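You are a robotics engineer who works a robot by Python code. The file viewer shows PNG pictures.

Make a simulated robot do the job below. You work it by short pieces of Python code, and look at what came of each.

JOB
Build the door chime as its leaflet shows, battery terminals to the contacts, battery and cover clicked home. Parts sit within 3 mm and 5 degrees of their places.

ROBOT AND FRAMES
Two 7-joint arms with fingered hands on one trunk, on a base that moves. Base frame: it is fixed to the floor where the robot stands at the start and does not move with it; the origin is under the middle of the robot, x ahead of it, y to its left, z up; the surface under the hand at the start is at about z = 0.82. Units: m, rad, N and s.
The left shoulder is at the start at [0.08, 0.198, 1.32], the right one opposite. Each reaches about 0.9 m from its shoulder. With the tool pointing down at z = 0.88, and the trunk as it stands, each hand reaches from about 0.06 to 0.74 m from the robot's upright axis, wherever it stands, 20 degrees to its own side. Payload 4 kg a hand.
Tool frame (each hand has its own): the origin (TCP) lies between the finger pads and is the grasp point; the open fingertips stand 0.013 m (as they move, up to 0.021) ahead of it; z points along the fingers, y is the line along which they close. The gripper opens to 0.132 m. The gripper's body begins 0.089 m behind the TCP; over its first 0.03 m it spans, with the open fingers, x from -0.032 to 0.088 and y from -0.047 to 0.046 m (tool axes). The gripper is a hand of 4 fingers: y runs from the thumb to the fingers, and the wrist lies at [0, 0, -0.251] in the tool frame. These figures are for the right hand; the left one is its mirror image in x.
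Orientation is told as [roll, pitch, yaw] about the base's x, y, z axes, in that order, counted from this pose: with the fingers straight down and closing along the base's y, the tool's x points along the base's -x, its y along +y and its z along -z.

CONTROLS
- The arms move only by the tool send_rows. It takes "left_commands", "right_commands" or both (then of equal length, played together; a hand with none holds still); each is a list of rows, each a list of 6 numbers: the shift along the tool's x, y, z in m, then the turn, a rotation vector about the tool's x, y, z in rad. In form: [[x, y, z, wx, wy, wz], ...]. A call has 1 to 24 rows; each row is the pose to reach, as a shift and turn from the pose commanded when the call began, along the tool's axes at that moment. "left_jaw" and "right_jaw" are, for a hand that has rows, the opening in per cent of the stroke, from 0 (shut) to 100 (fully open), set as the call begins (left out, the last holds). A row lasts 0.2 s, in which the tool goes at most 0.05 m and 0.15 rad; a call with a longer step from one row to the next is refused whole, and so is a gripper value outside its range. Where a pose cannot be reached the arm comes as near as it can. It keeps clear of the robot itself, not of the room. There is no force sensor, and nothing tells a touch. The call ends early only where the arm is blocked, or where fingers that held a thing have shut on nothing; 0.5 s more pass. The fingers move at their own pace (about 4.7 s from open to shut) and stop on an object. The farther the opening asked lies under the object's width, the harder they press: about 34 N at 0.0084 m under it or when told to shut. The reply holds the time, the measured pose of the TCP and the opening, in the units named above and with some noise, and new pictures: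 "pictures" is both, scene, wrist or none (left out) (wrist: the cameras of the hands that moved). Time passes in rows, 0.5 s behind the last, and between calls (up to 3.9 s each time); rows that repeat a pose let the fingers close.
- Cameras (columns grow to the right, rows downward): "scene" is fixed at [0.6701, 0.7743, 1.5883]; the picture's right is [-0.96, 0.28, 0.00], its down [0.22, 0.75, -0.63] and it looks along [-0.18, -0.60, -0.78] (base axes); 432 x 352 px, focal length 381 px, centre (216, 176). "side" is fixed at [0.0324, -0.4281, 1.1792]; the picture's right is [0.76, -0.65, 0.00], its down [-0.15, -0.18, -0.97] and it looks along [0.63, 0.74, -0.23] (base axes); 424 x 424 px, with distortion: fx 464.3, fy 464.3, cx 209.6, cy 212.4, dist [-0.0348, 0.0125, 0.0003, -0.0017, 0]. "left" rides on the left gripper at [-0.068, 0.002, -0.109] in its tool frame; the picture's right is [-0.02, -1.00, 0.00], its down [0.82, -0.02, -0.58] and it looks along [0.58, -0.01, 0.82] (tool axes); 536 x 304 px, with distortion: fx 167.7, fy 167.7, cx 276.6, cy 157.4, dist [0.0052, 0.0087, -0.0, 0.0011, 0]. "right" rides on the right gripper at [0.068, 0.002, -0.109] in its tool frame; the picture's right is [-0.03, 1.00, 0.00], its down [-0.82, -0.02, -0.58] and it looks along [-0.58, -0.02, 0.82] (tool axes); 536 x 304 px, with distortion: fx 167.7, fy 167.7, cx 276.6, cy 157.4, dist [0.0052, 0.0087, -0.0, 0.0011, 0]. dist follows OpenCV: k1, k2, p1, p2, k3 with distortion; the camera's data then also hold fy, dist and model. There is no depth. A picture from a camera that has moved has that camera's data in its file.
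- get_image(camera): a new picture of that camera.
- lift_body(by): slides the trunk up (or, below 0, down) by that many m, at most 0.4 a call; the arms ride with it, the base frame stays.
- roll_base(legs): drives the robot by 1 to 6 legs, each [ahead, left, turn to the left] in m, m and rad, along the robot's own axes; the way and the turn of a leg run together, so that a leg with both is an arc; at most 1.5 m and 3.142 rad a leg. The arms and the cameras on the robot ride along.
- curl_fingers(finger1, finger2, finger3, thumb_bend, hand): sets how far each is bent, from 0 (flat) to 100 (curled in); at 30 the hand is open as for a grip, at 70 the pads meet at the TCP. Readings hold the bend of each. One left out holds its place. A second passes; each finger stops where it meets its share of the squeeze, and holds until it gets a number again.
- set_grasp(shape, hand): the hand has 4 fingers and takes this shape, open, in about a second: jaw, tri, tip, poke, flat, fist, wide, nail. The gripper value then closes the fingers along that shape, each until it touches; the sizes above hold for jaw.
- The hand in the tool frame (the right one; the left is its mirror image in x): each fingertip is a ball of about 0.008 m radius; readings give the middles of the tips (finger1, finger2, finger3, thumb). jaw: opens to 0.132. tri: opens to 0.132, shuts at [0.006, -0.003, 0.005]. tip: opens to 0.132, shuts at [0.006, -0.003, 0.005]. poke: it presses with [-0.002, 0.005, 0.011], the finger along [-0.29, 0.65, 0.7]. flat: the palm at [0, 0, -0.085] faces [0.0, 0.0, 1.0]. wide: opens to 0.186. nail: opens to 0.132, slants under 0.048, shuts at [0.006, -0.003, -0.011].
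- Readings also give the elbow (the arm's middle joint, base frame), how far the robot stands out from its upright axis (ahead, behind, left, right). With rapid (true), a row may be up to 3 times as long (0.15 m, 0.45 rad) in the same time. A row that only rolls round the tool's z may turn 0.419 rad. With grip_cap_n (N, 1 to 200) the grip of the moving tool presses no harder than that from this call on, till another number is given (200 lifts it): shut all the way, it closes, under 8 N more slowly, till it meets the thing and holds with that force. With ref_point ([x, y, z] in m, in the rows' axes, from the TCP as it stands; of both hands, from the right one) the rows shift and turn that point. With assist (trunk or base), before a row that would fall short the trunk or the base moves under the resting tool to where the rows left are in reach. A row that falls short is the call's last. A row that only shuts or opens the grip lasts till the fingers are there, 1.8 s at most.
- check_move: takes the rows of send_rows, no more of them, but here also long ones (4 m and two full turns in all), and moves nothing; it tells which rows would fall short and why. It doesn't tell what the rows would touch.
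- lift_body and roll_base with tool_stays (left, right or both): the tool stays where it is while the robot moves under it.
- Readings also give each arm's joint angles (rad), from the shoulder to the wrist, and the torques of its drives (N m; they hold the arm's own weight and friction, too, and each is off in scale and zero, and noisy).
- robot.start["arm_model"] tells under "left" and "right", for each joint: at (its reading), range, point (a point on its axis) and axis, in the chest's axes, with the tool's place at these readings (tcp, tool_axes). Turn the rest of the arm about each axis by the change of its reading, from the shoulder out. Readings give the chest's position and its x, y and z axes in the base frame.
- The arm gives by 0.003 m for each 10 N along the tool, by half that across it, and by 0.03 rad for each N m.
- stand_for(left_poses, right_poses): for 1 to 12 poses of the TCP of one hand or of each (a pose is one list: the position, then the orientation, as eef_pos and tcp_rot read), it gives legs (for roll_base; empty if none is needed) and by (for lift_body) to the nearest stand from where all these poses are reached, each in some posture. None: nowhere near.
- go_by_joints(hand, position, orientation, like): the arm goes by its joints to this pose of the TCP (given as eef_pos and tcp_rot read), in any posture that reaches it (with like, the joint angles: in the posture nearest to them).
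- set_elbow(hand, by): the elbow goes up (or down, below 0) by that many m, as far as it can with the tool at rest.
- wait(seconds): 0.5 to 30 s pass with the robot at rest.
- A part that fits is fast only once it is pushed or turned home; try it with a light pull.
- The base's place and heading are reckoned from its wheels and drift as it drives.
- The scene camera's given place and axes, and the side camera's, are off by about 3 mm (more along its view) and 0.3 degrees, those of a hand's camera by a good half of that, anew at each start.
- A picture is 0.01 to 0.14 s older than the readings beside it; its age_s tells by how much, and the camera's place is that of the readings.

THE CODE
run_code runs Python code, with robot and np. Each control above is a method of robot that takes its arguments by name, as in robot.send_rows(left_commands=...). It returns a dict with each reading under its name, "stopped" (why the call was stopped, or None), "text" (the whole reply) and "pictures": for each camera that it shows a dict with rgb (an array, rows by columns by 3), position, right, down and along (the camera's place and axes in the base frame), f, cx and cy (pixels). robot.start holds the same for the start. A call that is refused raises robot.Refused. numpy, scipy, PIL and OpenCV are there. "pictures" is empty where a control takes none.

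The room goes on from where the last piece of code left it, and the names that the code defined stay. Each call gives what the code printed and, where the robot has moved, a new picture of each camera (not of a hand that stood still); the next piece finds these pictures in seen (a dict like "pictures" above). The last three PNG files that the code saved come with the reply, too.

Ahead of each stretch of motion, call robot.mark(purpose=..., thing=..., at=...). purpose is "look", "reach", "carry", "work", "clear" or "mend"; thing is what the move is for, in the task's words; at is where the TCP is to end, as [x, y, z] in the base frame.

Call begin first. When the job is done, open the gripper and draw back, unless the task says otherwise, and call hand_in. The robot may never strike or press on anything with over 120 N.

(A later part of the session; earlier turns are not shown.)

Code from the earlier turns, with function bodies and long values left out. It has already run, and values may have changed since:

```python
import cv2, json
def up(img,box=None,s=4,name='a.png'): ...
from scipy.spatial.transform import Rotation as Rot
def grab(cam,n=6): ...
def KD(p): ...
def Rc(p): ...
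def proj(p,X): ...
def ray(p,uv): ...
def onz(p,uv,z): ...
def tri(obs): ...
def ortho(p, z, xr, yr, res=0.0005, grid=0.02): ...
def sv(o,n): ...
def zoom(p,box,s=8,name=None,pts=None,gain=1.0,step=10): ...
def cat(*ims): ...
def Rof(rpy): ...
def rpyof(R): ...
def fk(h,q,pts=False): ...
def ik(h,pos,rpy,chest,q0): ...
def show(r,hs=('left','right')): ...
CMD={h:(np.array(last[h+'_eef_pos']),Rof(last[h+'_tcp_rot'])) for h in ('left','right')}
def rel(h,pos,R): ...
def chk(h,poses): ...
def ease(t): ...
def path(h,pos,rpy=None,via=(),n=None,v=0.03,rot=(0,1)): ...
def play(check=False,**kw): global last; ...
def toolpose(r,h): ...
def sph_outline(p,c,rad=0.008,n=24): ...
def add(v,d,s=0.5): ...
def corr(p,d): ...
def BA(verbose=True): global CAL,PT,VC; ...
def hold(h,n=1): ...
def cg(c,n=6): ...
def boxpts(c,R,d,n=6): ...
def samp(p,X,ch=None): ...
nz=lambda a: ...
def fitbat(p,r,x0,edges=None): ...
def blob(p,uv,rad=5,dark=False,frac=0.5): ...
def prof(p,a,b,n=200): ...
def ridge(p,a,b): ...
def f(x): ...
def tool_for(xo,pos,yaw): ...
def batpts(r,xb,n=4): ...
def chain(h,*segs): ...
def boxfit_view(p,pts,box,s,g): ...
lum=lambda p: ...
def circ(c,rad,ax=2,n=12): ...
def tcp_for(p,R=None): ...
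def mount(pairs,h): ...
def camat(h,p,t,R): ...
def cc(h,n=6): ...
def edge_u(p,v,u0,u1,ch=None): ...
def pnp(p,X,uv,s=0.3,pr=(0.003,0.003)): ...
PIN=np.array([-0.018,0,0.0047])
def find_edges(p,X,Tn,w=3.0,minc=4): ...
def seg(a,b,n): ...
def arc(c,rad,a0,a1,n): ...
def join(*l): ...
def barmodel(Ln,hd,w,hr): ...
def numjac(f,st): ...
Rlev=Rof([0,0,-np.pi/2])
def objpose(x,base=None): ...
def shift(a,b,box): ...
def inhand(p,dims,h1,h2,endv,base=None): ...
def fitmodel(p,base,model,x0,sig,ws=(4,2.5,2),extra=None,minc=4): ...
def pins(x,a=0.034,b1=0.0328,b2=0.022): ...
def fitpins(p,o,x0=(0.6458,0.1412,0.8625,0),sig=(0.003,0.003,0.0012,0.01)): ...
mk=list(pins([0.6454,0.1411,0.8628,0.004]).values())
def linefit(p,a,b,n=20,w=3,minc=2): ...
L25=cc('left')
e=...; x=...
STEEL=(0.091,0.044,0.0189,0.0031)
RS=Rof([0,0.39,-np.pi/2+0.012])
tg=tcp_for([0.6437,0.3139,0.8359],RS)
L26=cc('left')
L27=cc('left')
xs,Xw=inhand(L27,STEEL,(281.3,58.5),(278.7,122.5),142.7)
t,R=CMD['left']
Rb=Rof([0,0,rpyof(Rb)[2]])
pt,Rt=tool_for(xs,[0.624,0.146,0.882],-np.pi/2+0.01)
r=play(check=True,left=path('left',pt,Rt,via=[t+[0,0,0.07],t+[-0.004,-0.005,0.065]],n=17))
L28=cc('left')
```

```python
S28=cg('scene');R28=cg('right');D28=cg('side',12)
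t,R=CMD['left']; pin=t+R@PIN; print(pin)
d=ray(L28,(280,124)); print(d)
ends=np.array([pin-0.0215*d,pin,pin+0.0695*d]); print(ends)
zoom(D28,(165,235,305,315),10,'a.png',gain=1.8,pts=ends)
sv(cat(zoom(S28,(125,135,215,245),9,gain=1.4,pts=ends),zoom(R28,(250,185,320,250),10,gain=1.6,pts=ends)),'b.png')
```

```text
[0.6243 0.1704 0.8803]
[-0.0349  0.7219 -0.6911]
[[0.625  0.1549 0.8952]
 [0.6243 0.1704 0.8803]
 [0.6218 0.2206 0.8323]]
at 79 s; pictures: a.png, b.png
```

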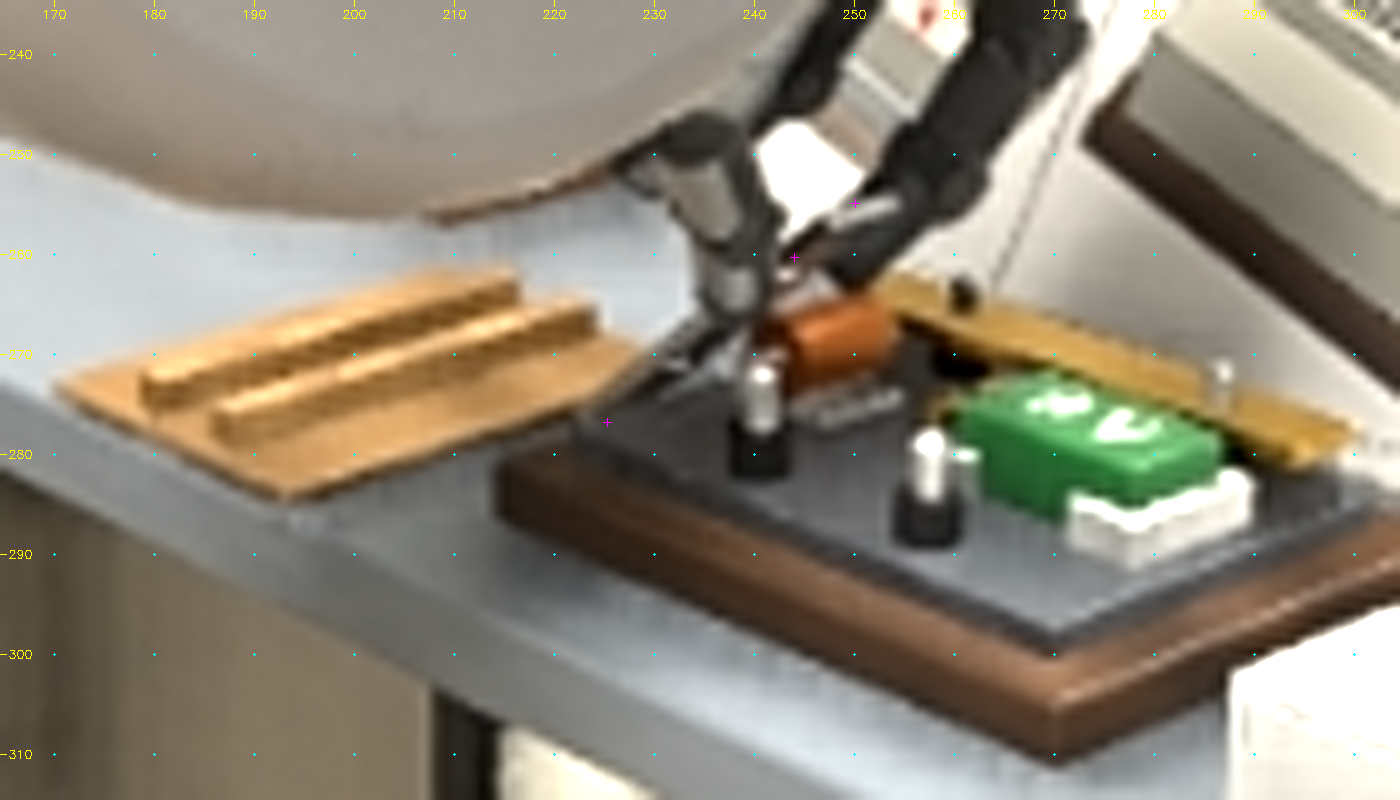

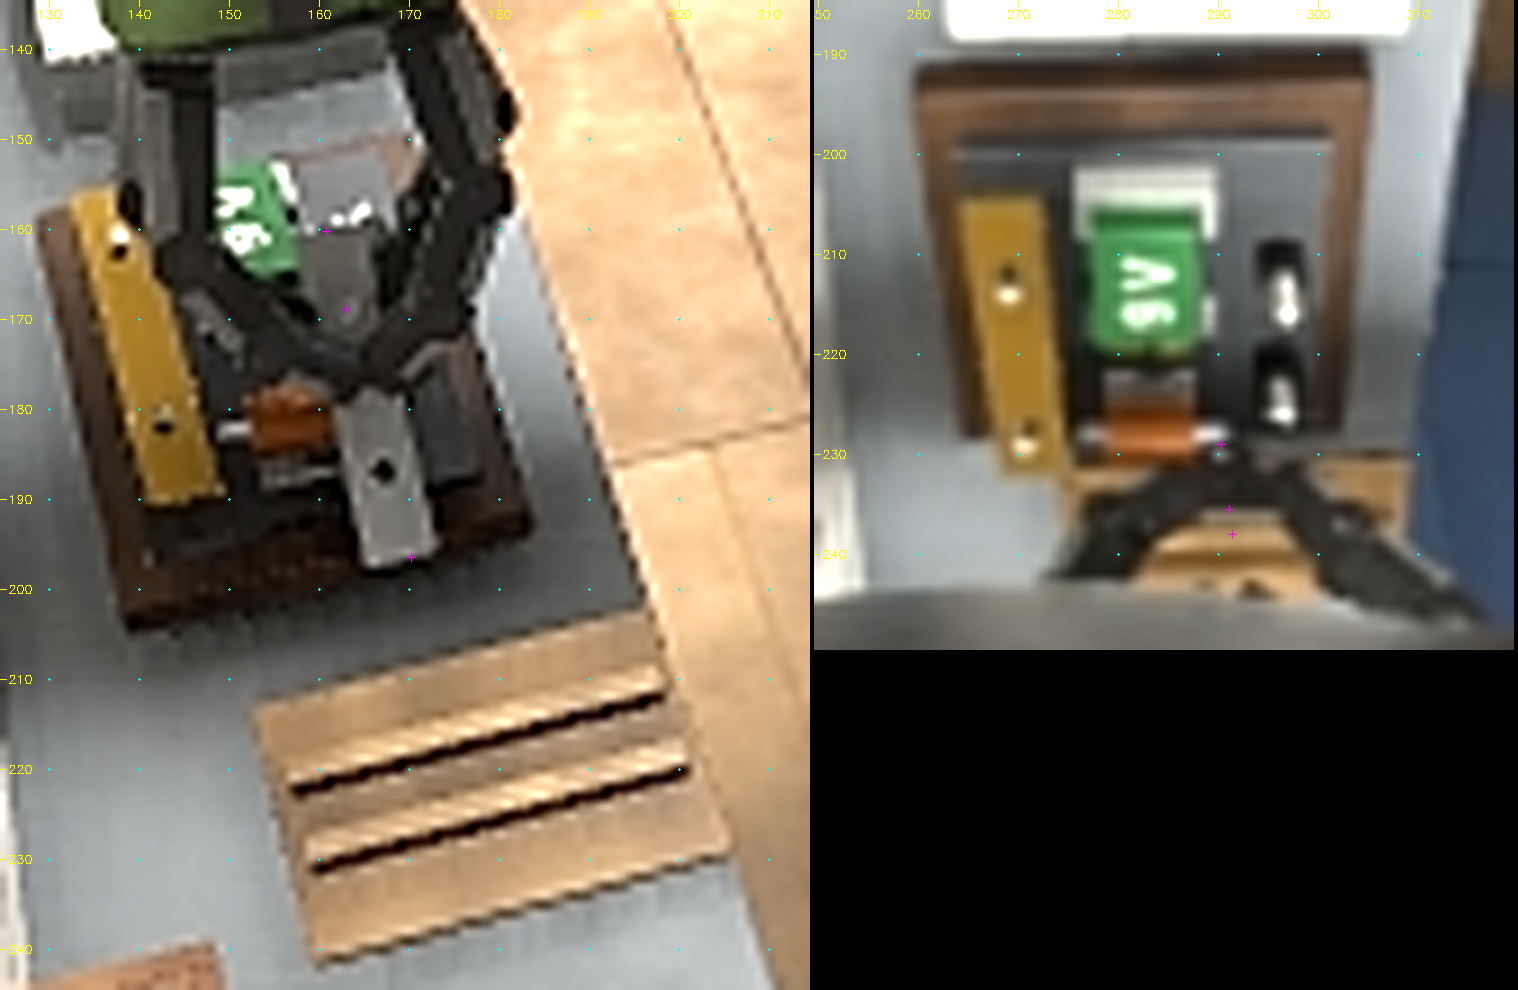

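```python
RS=Rof([0,0.39,-np.pi/2])
robot.mark(purpose='mend',thing='steel chime bar',at=tcp_for([0.62,0.324,0.836],RS).tolist())
r=play(check=True,left=path('left',tcp_for([0.622,0.235,0.908],RS),RS,via=[tcp_for([0.624,0.19,0.910],RS)],n=9)); r29=r
L29=cc('left');D29=cg('side');S29=cg('scene')
t,R=CMD['left']; pin=t+R@PIN
fan=np.array([pin]+[pin+0.0695*np.array([0,np.cos(a),-np.sin(a)]) for a in np.radians([45,60,75,90,105])])
zoom(D29,(165,235,275,305),10,'a.png',gain=1.8,pts=fan)
sv(cat(zoom(S29,(125,145,215,245),8,gain=1.4,pts=fan),zoom(L29,(210,0,350,175),5,gain=1.6,pts=fan)),'b.png')
```

```text
left cmd [0.622  0.2499 0.9192] [ 0.      0.39   -1.5708] err mm [-0.7    -0.7615  1.2095]
stopped None clock 80.8
left [0.6213 0.2491 0.9204] [ 0.001  0.392 -1.566] w 0.0106 bend [66.0, 71.0, 71.0, 65.0]
  tips [[-0.018, 0.0145, 0.0043], [0.0183, 0.0062, 0.0044], [0.0182, -0.0052, 0.0036], [-0.0178, -0.016, 0.0042]]
  q [-0.101, -0.157, 1.084, 1.018, 0.604, -2.553, 0.976] tau [-0.71, 11.46, 12.28, 7.4, -0.62, -0.28, 0.0] elb [0.3255, 0.1819, 1.0747]
chest [0.1183, 0.0004, 1.3124] [0.1148, 0.0009, 0.001]
at 81 s; pictures: scene, left, side, a.png, b.png
```

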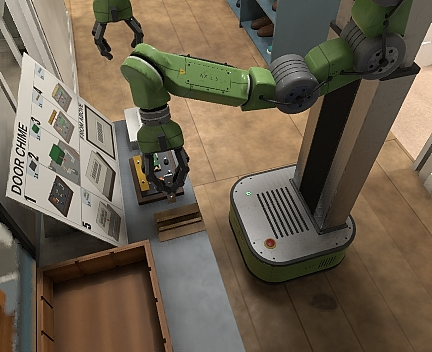

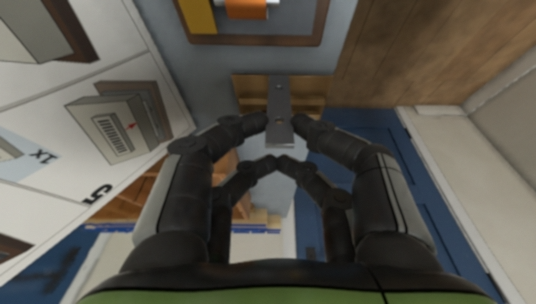

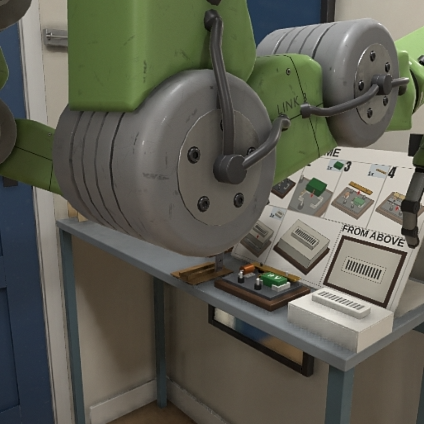

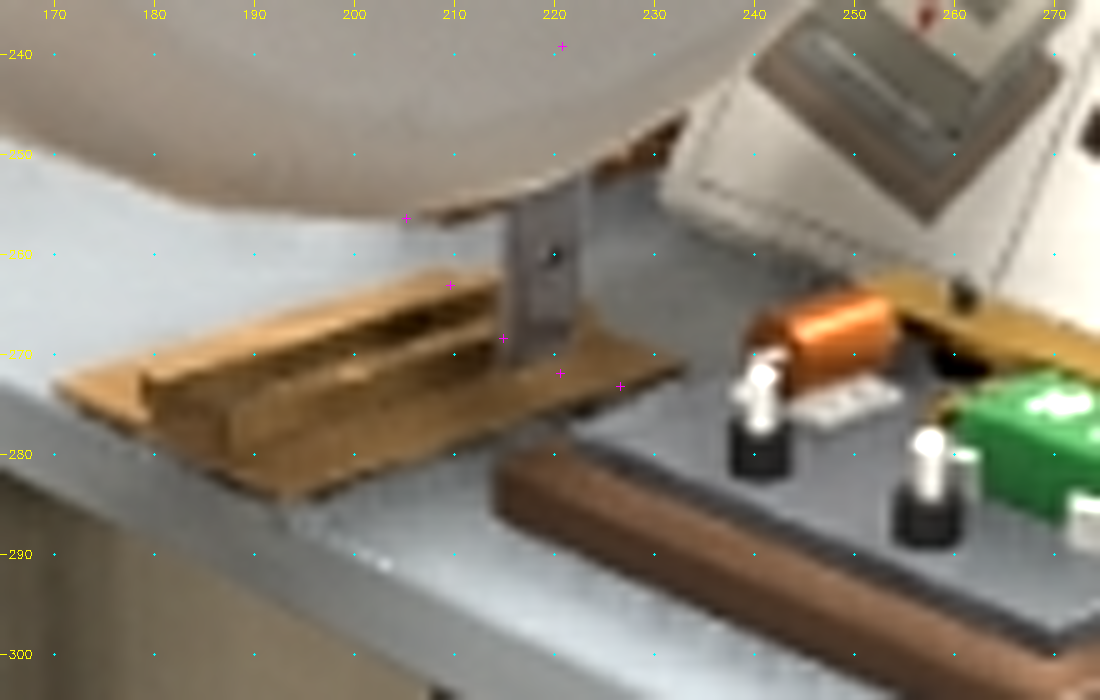

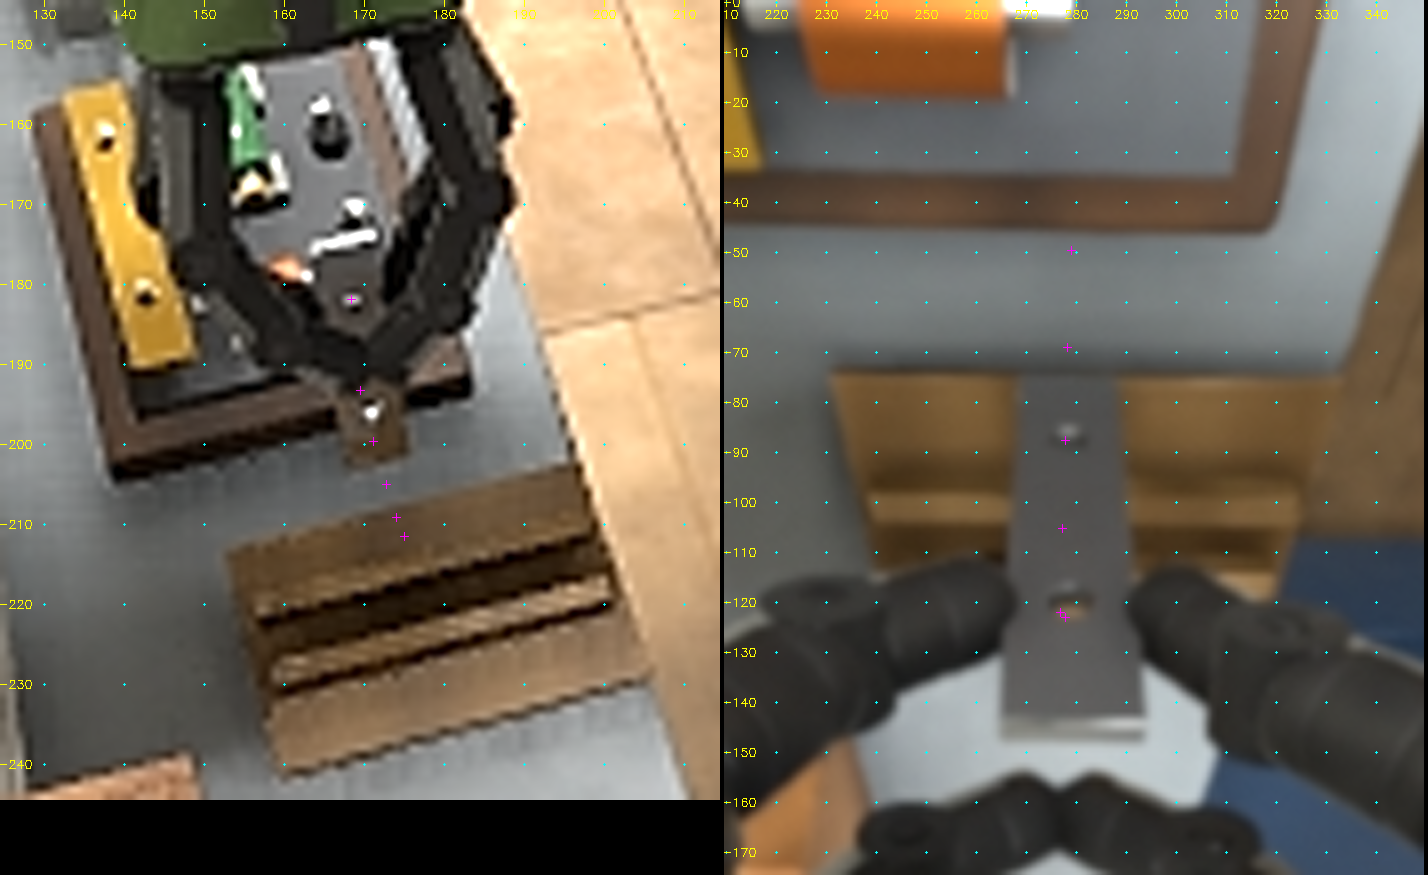

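```python
def poly(h,pts,Rr,n):
    B=np.array(pts); s=np.r_[0,np.cumsum(np.linalg.norm(np.diff(B,axis=0),axis=1))]
    tt=np.arange(1,n+1)/n; e=0.5*ease(tt)+0.5*np.interp(tt,[0,0.08,0.88,1],[0,0.04,0.95,1])
    return [(np.array([np.interp(a*s[-1],s,B[:,j]) for j in range(3)]),Rr) for a in e]
E=np.array([0.274,0.833]); pts=[]
A=np.array([0.235,0.908]);Bq=np.array([0.248,0.8978]);Cq=np.array([0.272,0.898])
for u in np.linspace(0,1,20)[:-1]: pts.append((1-u)**2*A+2*u*(1-u)*Bq+u*u*Cq)
for a in np.radians(np.linspace(90,0,120)):
    d=0.051+0.014*np.sin(a)**0.6; pts.append(E+d*np.array([np.cos(a),np.sin(a)])+np.array([-0.002*np.sin(a),0.0028*np.cos(a)]))
pp=poly('left',[tcp_for([0.622,*q],RS) for q in pts],RS,20)
print(np.array([p+RS@PIN for p,_ in pp])[:,1:].T)
r=play(check=True,left=pp); r30=r
L30=cc('left');D30=cg('side')
sv(cat(zoom(D30,(165,245,245,295),10,gain=1.8),zoom(L30,(210,0,350,175),5,gain=1.6)),'a.png')
```

```text
[[0.2367 0.24   0.2453 0.2517 0.2589 0.2668 0.2753 0.2841 0.2929 0.3013 0.3091 0.3157 0.3211 0.3251 0.3276 0.3287 0.3286 0.3275 0.3264 0.325 ]
 [0.9067 0.9047 0.9022 0.9002 0.8988 0.8981 0.898  0.8972 0.895  0.8913 0.8863 0.8801 0.8732 0.8657 0.8582 0.8509 0.8442 0.8394 0.837  0.8358]]
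left cmd [0.622  0.3399 0.847 ] [ 0.      0.39   -1.5708] err mm [ 0.3    -1.3615  1.1095]
stopped None clock 85.1
left [0.6223 0.3385 0.8481] [-0.001  0.392 -1.574] w 0.0107 bend [66.0, 71.0, 71.0, 65.0]
  tips [[-0.0183, 0.0142, 0.0053], [0.0183, 0.0062, 0.0044], [0.0182, -0.0052, 0.0036], [-0.0178, -0.016, 0.0042]]
  q [0.11, -0.075, 0.768, 1.124, 0.372, -2.187, 0.571] tau [-1.04, 10.78, 11.4, 7.34, -0.35, -0.14, 0.06] elb [0.3163, 0.211, 1.0424]
chest [0.1184, -0.0006, 1.314] [0.1148, 0.0009, 0.001]
at 85 s; pictures: scene, left, side, a.png
```

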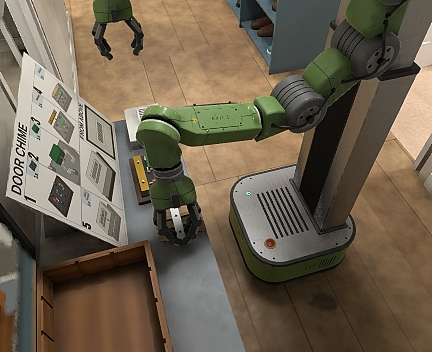

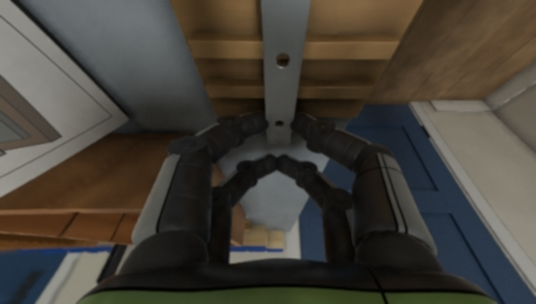

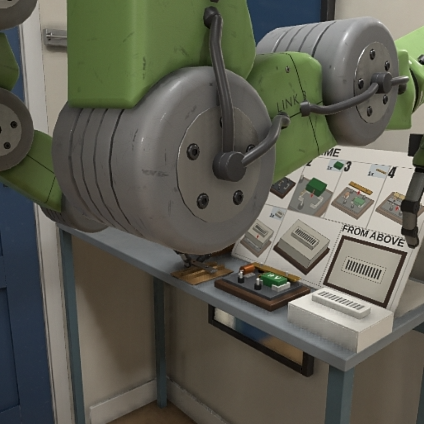

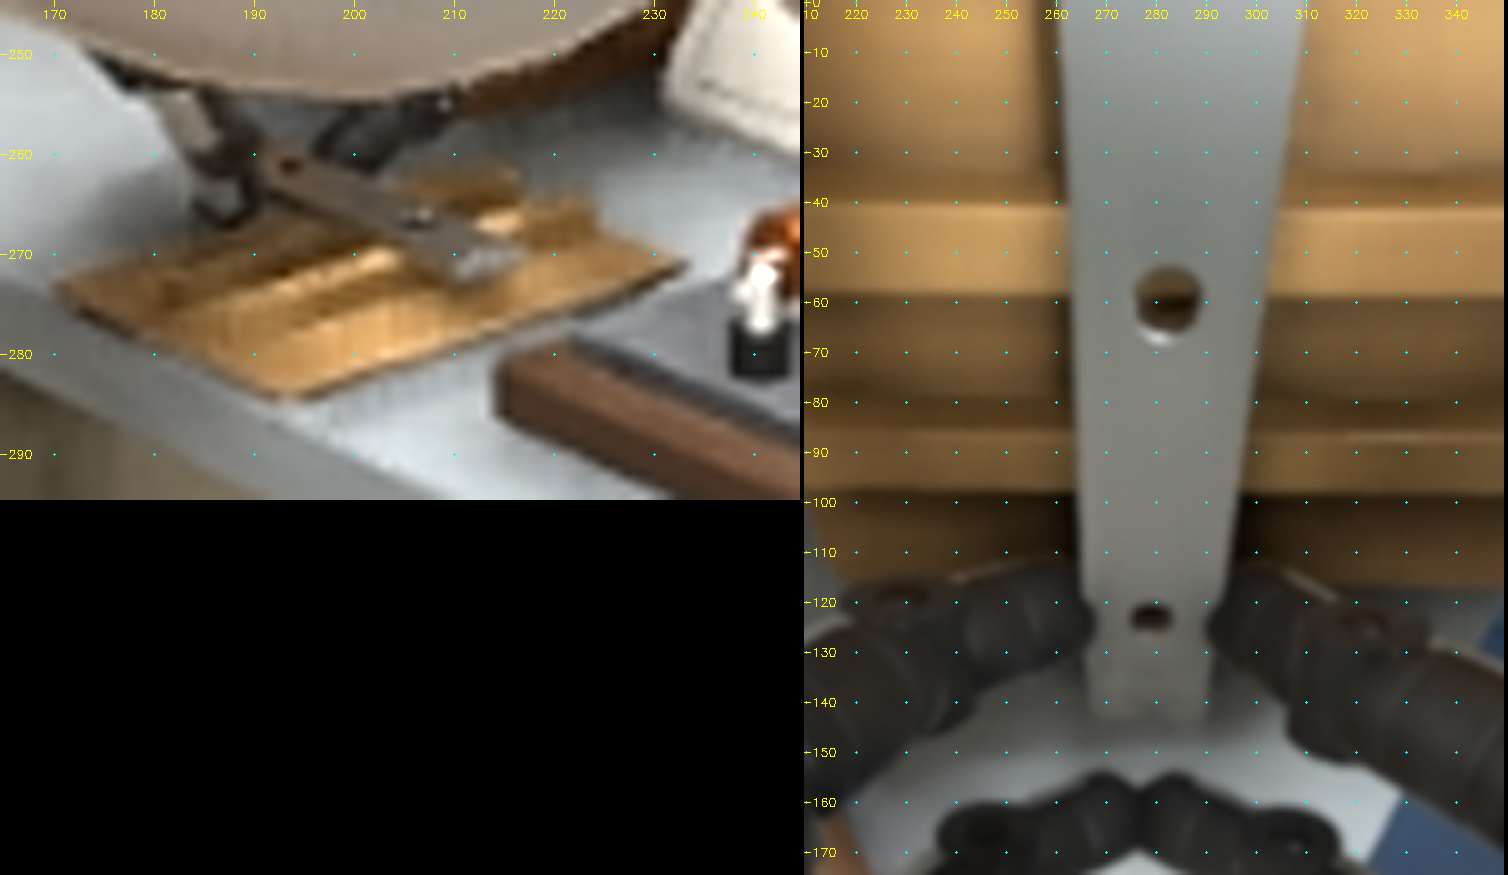

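```python
xs,Xw=inhand(L30,STEEL,(282.3,60.6),(279,123),143.3); c,Rb=objpose(xs)
print('rail',onz(L30,(305,98.2),0.833))
tg=tcp_for([0.6215,max(c[1]+0.0125,0.3141),0.8357],RS); print(tg+RS@PIN)
robot.mark(purpose='mend',thing='steel chime bar',at=tg.tolist())
r=play(left=hold('left',1),left_jaw=22)
tips=np.array(r['left_fingertips'])
if tips[0,1]-tips[3,1]>0.040:
    r=play(left=path('left',tg,RS,n=3))
    L31=cc('left')
    r=play(left=hold('left',1),left_jaw=0,grip_cap_n=22)
L32=cc('left')
sv(cat(zoom(L31,(215,0,340,175),6,gain=1.5),zoom(L32,(215,0,340,175),6,gain=1.5)),'a.png')
```

```text
bar [0.6211 0.3015 0.8375] [-0.0047  0.0005 -1.5717] rms 0.16761388484101275 pinch in bar [0.023  0.0009 0.0022]
rail [0.6053 0.3052 0.833 ]
[0.6215 0.3141 0.8357]
left cmd [0.622  0.3399 0.847 ] [ 0.      0.39   -1.5708] err mm [ 0.3    -1.5615  1.2095]
stopped None clock 86.6
left [0.6223 0.3383 0.8482] [-0.002  0.391 -1.575] w 0.0294 bend [59.0, 61.0, 61.0, 61.0]
  tips [[-0.0172, 0.0264, 0.0055], [0.0176, 0.0213, 0.0052], [0.0171, -0.0217, 0.0056], [-0.0176, -0.0218, 0.005]]
  q [0.11, -0.075, 0.768, 1.124, 0.372, -2.187, 0.571] tau [-0.65, 10.88, 11.7, 7.55, -0.51, -0.18, 0.0] elb [0.3163, 0.211, 1.0424]
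chest [0.1184, -0.0006, 1.314] [0.1148, 0.0009, 0.001]
left cmd [0.6215 0.329  0.8469] [ 0.      0.39   -1.5708] err mm [0.5    0.7385 0.1095]
stopped None clock 87.5
left [0.622  0.3297 0.847 ] [-0.001  0.392 -1.575] w 0.0281 bend [61.0, 61.0, 61.0, 61.0]
  tips [[-0.0179, 0.023, 0.0047], [0.0176, 0.0213, 0.0052], [0.0171, -0.0217, 0.0056], [-0.0176, -0.0218, 0.005]]
  q [0.084, -0.087, 0.78, 1.126, 0.379, -2.203, 0.602] tau [-0.23, 10.8, 11.84, 7.36, -0.5, -0.26, 0.03] elb [0.3141, 0.2068, 1.0361]
chest [0.1183, -0.0007, 1.314] [0.1148, 0.0009, 0.001]
left cmd [0.6215 0.329  0.8469] [ 0.      0.39   -1.5708] err mm [-0.4     0.1385  0.6095]
stopped None clock 89.4
left [0.6211 0.3291 0.8475] [-0.003  0.392 -1.575] w 0.0092 bend [66.0, 71.0, 72.0, 66.0]
  tips [[-0.0179, 0.0155, 0.0049], [0.0179, 0.0067, 0.0046], [0.0183, -0.0034, 0.0042], [-0.017, -0.0146, 0.0051]]
  q [0.082, -0.086, 0.78, 1.124, 0.38, -2.203, 0.604] tau [-0.7, 10.81, 12.05, 7.83, -0.57, -0.23, 0.02] elb [0.3141, 0.2068, 1.0361]
chest [0.1184, -0.0006, 1.314] [0.1148, 0.0009, 0.001]
at 89 s; pictures: scene, left, side, a.png
```

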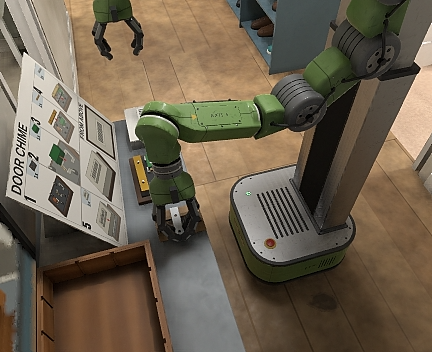

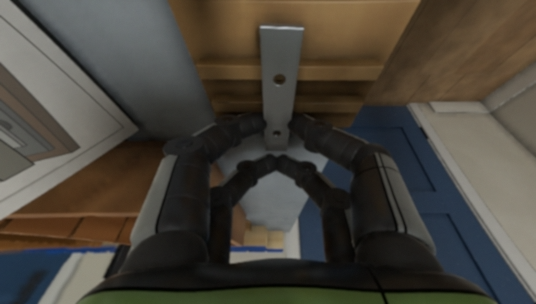

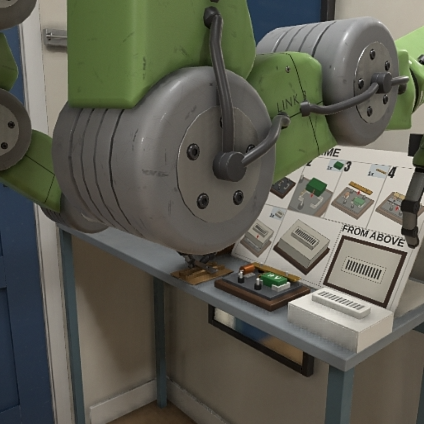

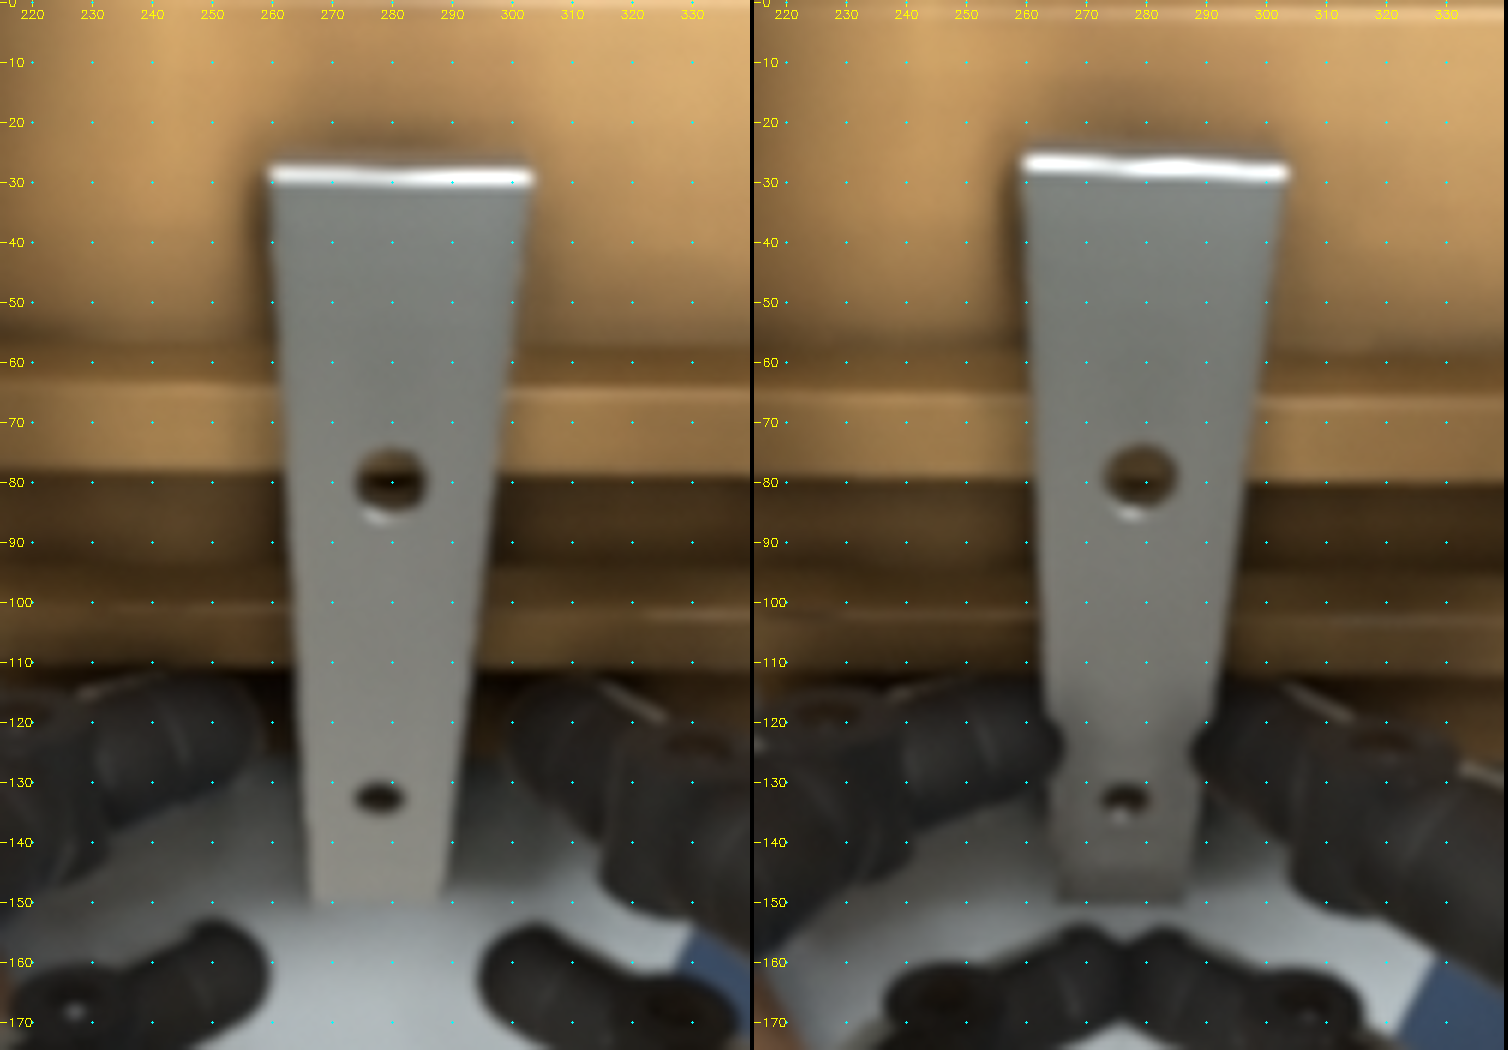

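```python
robot.mark(purpose='carry',thing='steel chime bar',at=tcp_for([0.61,0.155,0.853],RS).tolist())
r=play(left=path('left',CMD['left'][0]+[0,0,0.024],n=6))
L33=cc('left');D33=cg('side')
sv(cat(zoom(D33,(165,245,245,295),10,gain=1.8),zoom(L33,(215,0,340,175),6,gain=1.5)),'a.png')
o=dict(nr=(307.8,32.8),nl=(297.4,100.6),fl=(211.3,110.3)); print(*fitpins(L28,o,sig=(0.004,0.004,0.0012,0.03)))
for z in (0.8625,0.8635): print({k:onz(L28,uv,z) for k,uv in o.items()})
```

```text
left cmd [0.6215 0.329  0.8709] [ 0.      0.39   -1.5708] err mm [0.     1.9385 0.5095]
stopped None clock 91.1
left [0.6215 0.3309 0.8714] [-0.003  0.392 -1.575] w 0.0092 bend [66.0, 71.0, 72.0, 66.0]
  tips [[-0.0176, 0.0155, 0.0044], [0.0179, 0.0067, 0.0046], [0.0183, -0.0034, 0.0042], [-0.0184, -0.0132, 0.0042]]
  q [0.084, -0.101, 0.841, 1.133, 0.429, -2.286, 0.634] tau [-0.7, 11.46, 12.01, 7.54, -0.58, -0.26, 0.04] elb [0.3138, 0.2062, 1.0508]
chest [0.1185, -0.0005, 1.314] [0.1148, 0.0009, 0.001]
[0.6441 0.1431 0.8625 0.0109] [-0.0545 -0.1242 -0.034   0.3258  0.1051 -0.1691]
{'nr': array([0.6102, 0.1208, 0.8625]), 'nl': array([0.6098, 0.1645, 0.8625]), 'fl': array([0.6779, 0.1765, 0.8625])}
{'nr': array([0.6104, 0.1205, 0.8635]), 'nl': array([0.61  , 0.1637, 0.8635]), 'fl': array([0.6774, 0.1756, 0.8635])}
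at 91 s; pictures: scene, left, side, a.png
```

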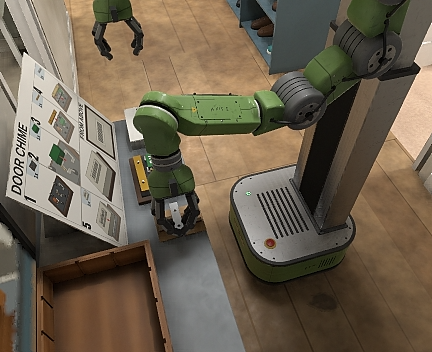

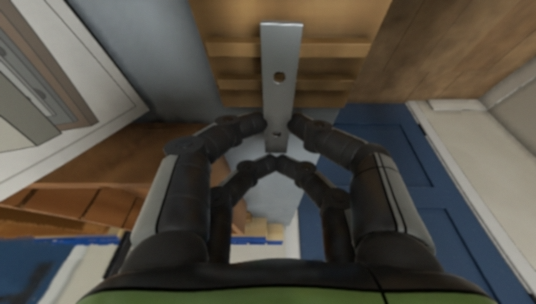

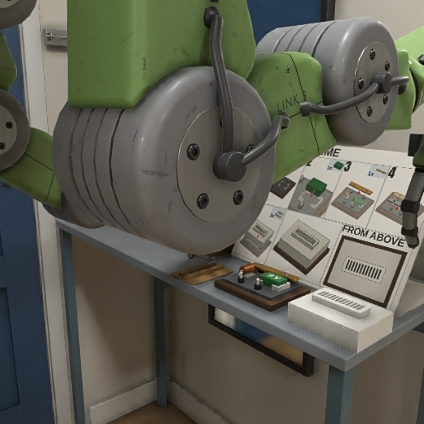

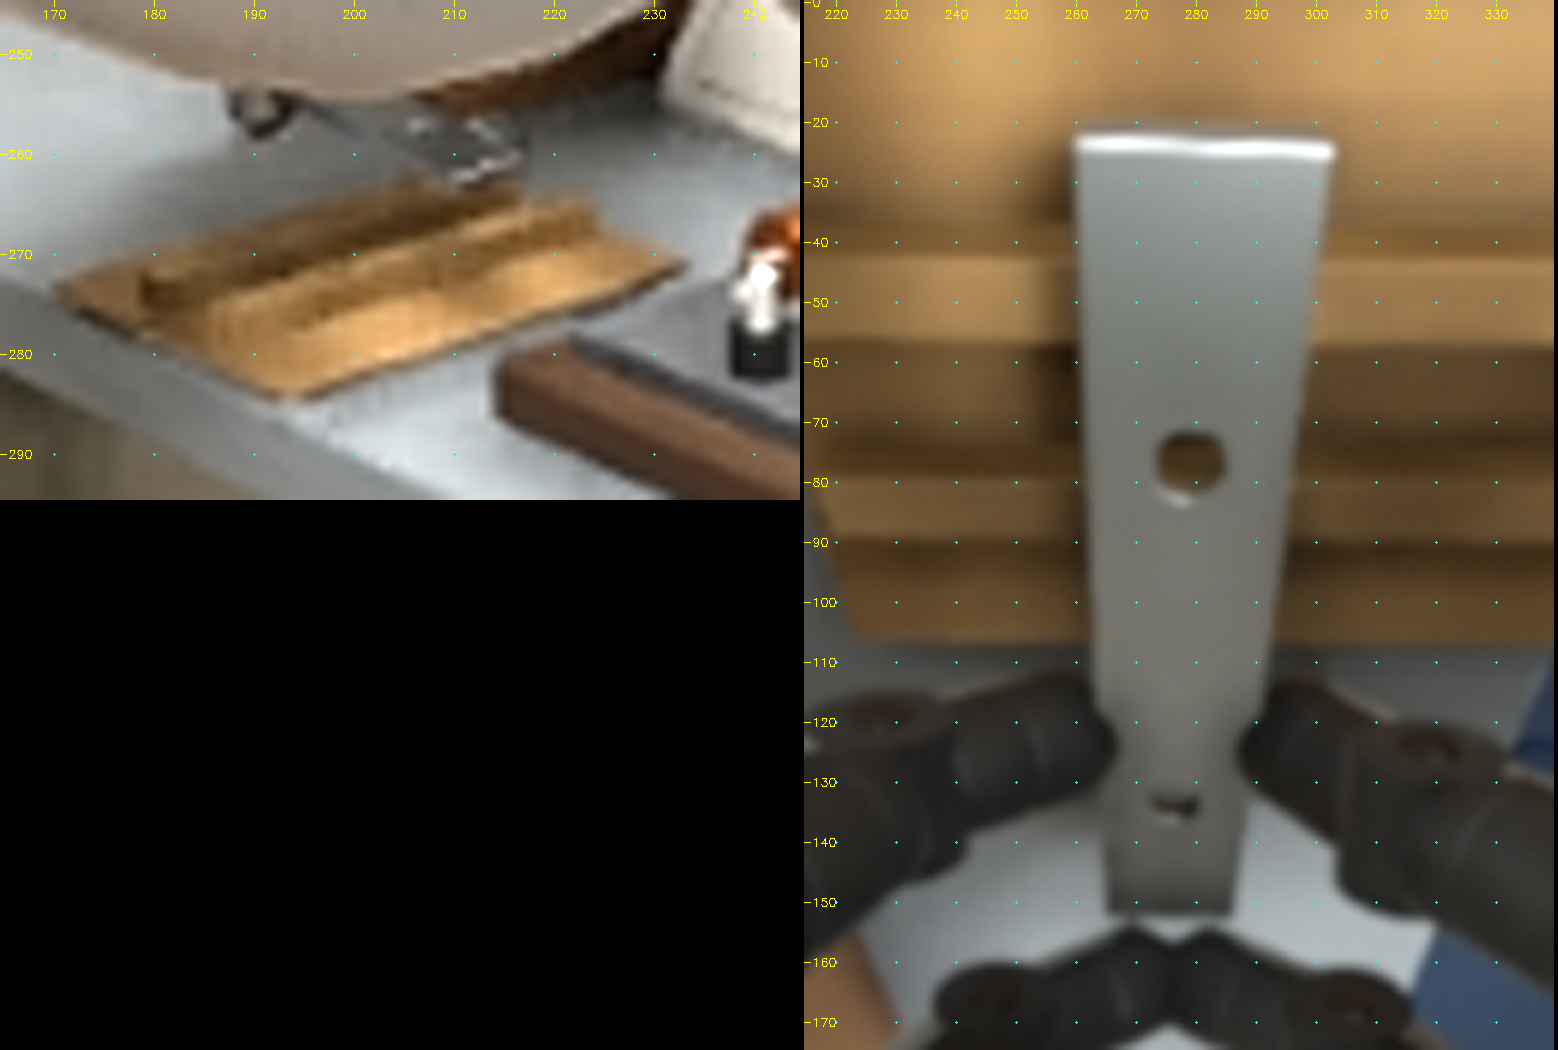

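```python
xs,Xw=inhand(L33,STEEL,(278.9,77.6),(276.3,133.7),152.3); c,Rb=objpose(xs); a=rpyof(Rb)
assert abs(a[0])<0.04 and 0<a[1]<0.14 and abs(a[2]+np.pi/2)<0.05
t,R=CMD['left']; xs[3:]=Rot.from_matrix(R.T@Rof([a[0]*0.3,a[1],a[2]])).as_rotvec()
yw=-np.pi/2+0.011; tgt=np.array([0.6101,0.1425,0.8725]); pt,Rt=tool_for(xs,tgt,yw); print(pt,rpyof(Rt))
r=play(check=True,left=path('left',pt,Rt,via=[t+[0,-0.005,0.035],pt+[0,0.003,0.025]],n=14)); r34=r
L34=cc('left');D34=cg('side');R34=cg('right')
mk=list(pins([0.6441,0.1431,0.8625,0.011]).values())
c,Rb=objpose(xs);bp=boxpts(c+Rb@[0,0,0.002],Rb,(0.091,0.0188,0.004),2)
zoom(L34,(120,0,340,175),6,'a.png',gain=1.3,pts=np.vstack([mk,bp]))
sv(cat(zoom(D34,(220,245,285,300),13,gain=1.8,pts=np.vstack([bp,mk])),zoom(R34,(255,185,315,240),11,gain=1.6)),'b.png')
```

```text
bar [0.6222 0.3011 0.8605] [ 0.009   0.0634 -1.5812] rms 0.1772083901472002 pinch in bar [ 0.0124 -0.0008  0.0021]
[0.6088 0.1709 0.8811] [-0.0036  0.3267 -1.5505]
left cmd [0.6088 0.1709 0.8811] [-0.0036  0.3267 -1.5505] err mm [-0.6462  0.8564  0.0822]
stopped None clock 94.2
left [0.6082 0.1718 0.8812] [-0.006  0.331 -1.554] w 0.0092 bend [66.0, 71.0, 72.0, 66.0]
  tips [[-0.0168, 0.0152, 0.0035], [0.0179, 0.0067, 0.0046], [0.0183, -0.0034, 0.0042], [-0.0184, -0.0132, 0.0042]]
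  q [-0.255, -0.157, 1.021, 0.997, 0.656, -2.515, 1.159] tau [-0.97, 11.47, 12.51, 7.7, -0.52, -0.2, 0.01] elb [0.3185, 0.1642, 1.0704]
chest [0.1183, -0.0002, 1.3157] [0.1148, 0.0009, 0.001]
at 94 s; pictures: scene, left, side, a.png, b.png
```

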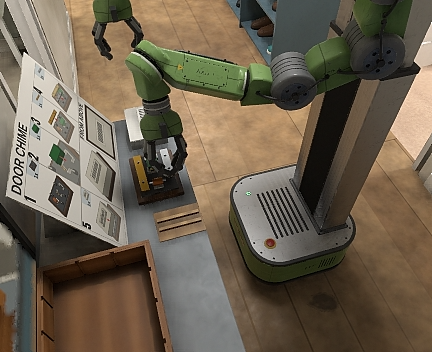

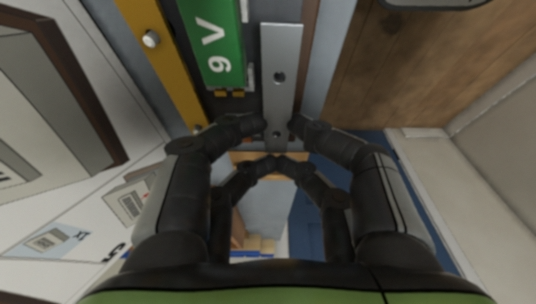

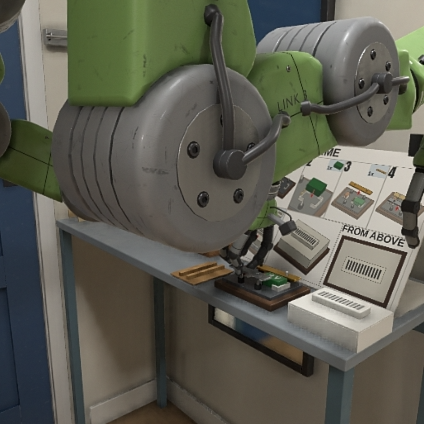

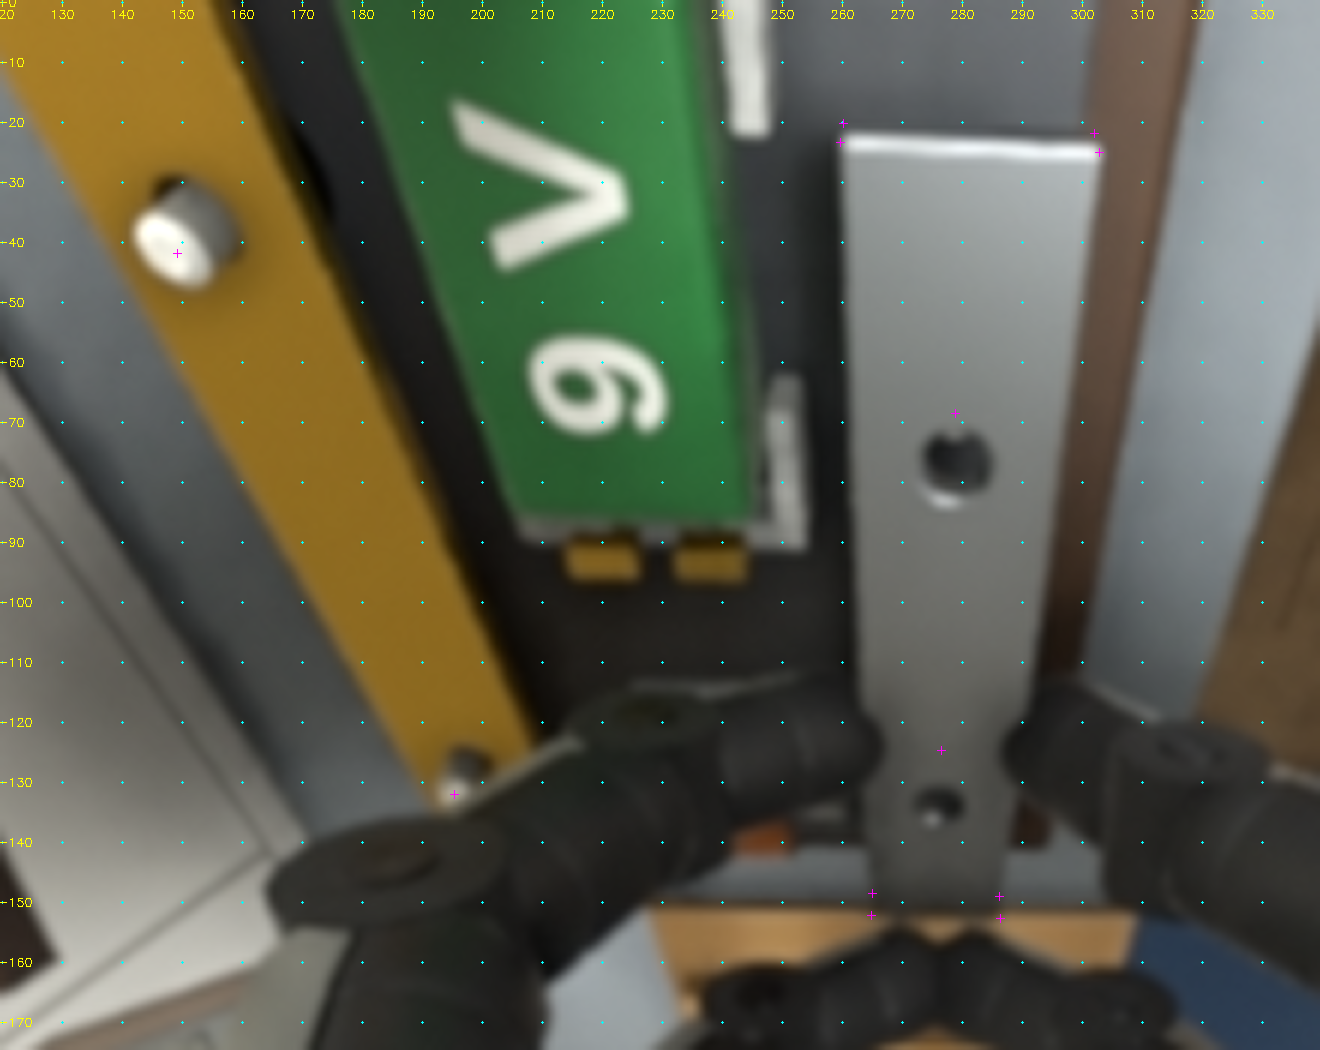

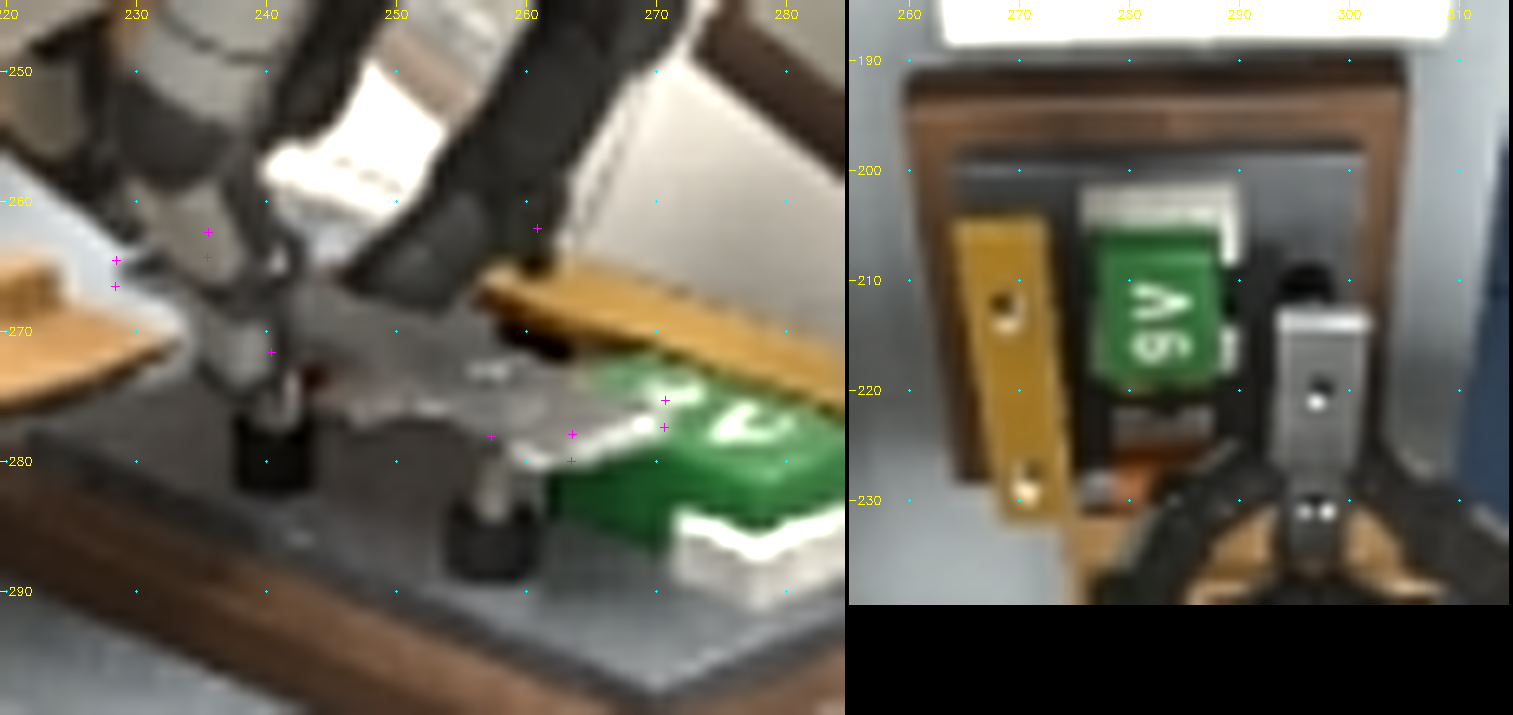

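```python
def planeshift(a,b,z,xr,yr):
    A=ortho(a,z,xr,yr,0.0002,None).astype(np.float32).mean(2);B=ortho(b,z,xr,yr,0.0002,None).astype(np.float32).mean(2)
    cc_,Wm=cv2.findTransformECC(A,B,np.eye(2,3,dtype=np.float32),cv2.MOTION_EUCLIDEAN,(3,200,1e-6),None,5)
    c=np.array([A.shape[1]/2,A.shape[0]/2]); d=Wm[:,:2]@c+Wm[:,2]-c
    return 'dx %.2f dy %.2f mm yaw %.4f cc %.3f'%(-d[1]*0.2,-d[0]*0.2,-Wm[1,0],cc_)
print('9',planeshift(L28,L34,0.860,(0.634,0.655),(0.113,0.129)))
print('holder',planeshift(L28,L34,0.851,(0.624,0.632),(0.12,0.147)))
print('contacts',planeshift(L28,L34,0.857,(0.632,0.657),(0.139,0.149)))
print('near edge',linefit(L28,[0.5885,0.11,0.834],[0.5885,0.175,0.834]),'|',linefit(L34,[0.5885,0.11,0.834],[0.5885,0.175,0.834]))
print('pins',onz(L34,(148.2,40.7),0.8625)-mk[0],onz(L34,(278.8,73.3),0.862)-[0,0.0023,0]-mk[2])
x_,_=inhand(L34,STEEL,(278.9,77.6),(276.0,134),152.3)
```

```text
9 dx 0.47 dy -0.32 mm yaw -0.0066 cc 0.995
holder dx 0.60 dy -0.60 mm yaw -0.0001 cc 0.910
contacts dx 0.54 dy -0.63 mm yaw -0.0033 cc 0.774
near edge at 0.5874 yaw 0.0064 n 16 rms 0.03 mm | at 0.5879 yaw 0.0039 n 17 rms 0.04 mm
pins [ 0.0001 -0.0005  0.    ] [-0.0002  0.0008 -0.0005]
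bar [0.6102 0.142  0.8733] [ 0.0101 -0.0045 -1.5627] rms 0.15276075340507436 pinch in bar [ 0.013  -0.0009  0.0028]
at 94 s; pictures: none, as the robot has not moved
```

```python
yw=-np.pi/2+0.008; tgt=np.array([0.6103,0.1425,0.860]); pt,Rt=tool_for(xs,tgt,yw)
r=play(left=path('left',pt,Rt,via=[pt+[0,0,0.011]],n=7,rot=(0,0.4)))
L35=cc('left');D35=cg('side');R35=cg('right')
c,Rb=objpose(xs);bp=boxpts(c+Rb@[0,0,0.002],Rb,(0.091,0.0188,0.004),2)
zoom(L35,(120,0,340,175),6,'a.png',gain=1.4,pts=bp)
sv(cat(zoom(D35,(220,245,285,300),13,gain=1.8,pts=np.vstack([bp,mk])),zoom(R35,(255,185,315,240),11,gain=1.6)),'b.png')
```

```text
left cmd [0.6091 0.1709 0.8686] [-0.0036  0.3267 -1.5535] err mm [ 0.1685 -0.4473 -0.9178]
stopped None clock 95.8
left [0.6093 0.1705 0.8677] [-0.006  0.33  -1.552] w 0.0092 bend [66.0, 71.0, 72.0, 66.0]
  tips [[-0.0168, 0.0152, 0.0035], [0.0179, 0.0067, 0.0046], [0.0183, -0.0034, 0.0042], [-0.0184, -0.0132, 0.0042]]
  q [-0.255, -0.148, 0.979, 1.002, 0.621, -2.463, 1.129] tau [-0.99, 11.32, 12.54, 7.75, -0.53, -0.23, -0.02] elb [0.3178, 0.1628, 1.0627]
chest [0.1182, -0.0002, 1.3157] [0.1148, 0.0009, 0.001]
at 96 s; pictures: scene, left, side, a.png, b.png
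```

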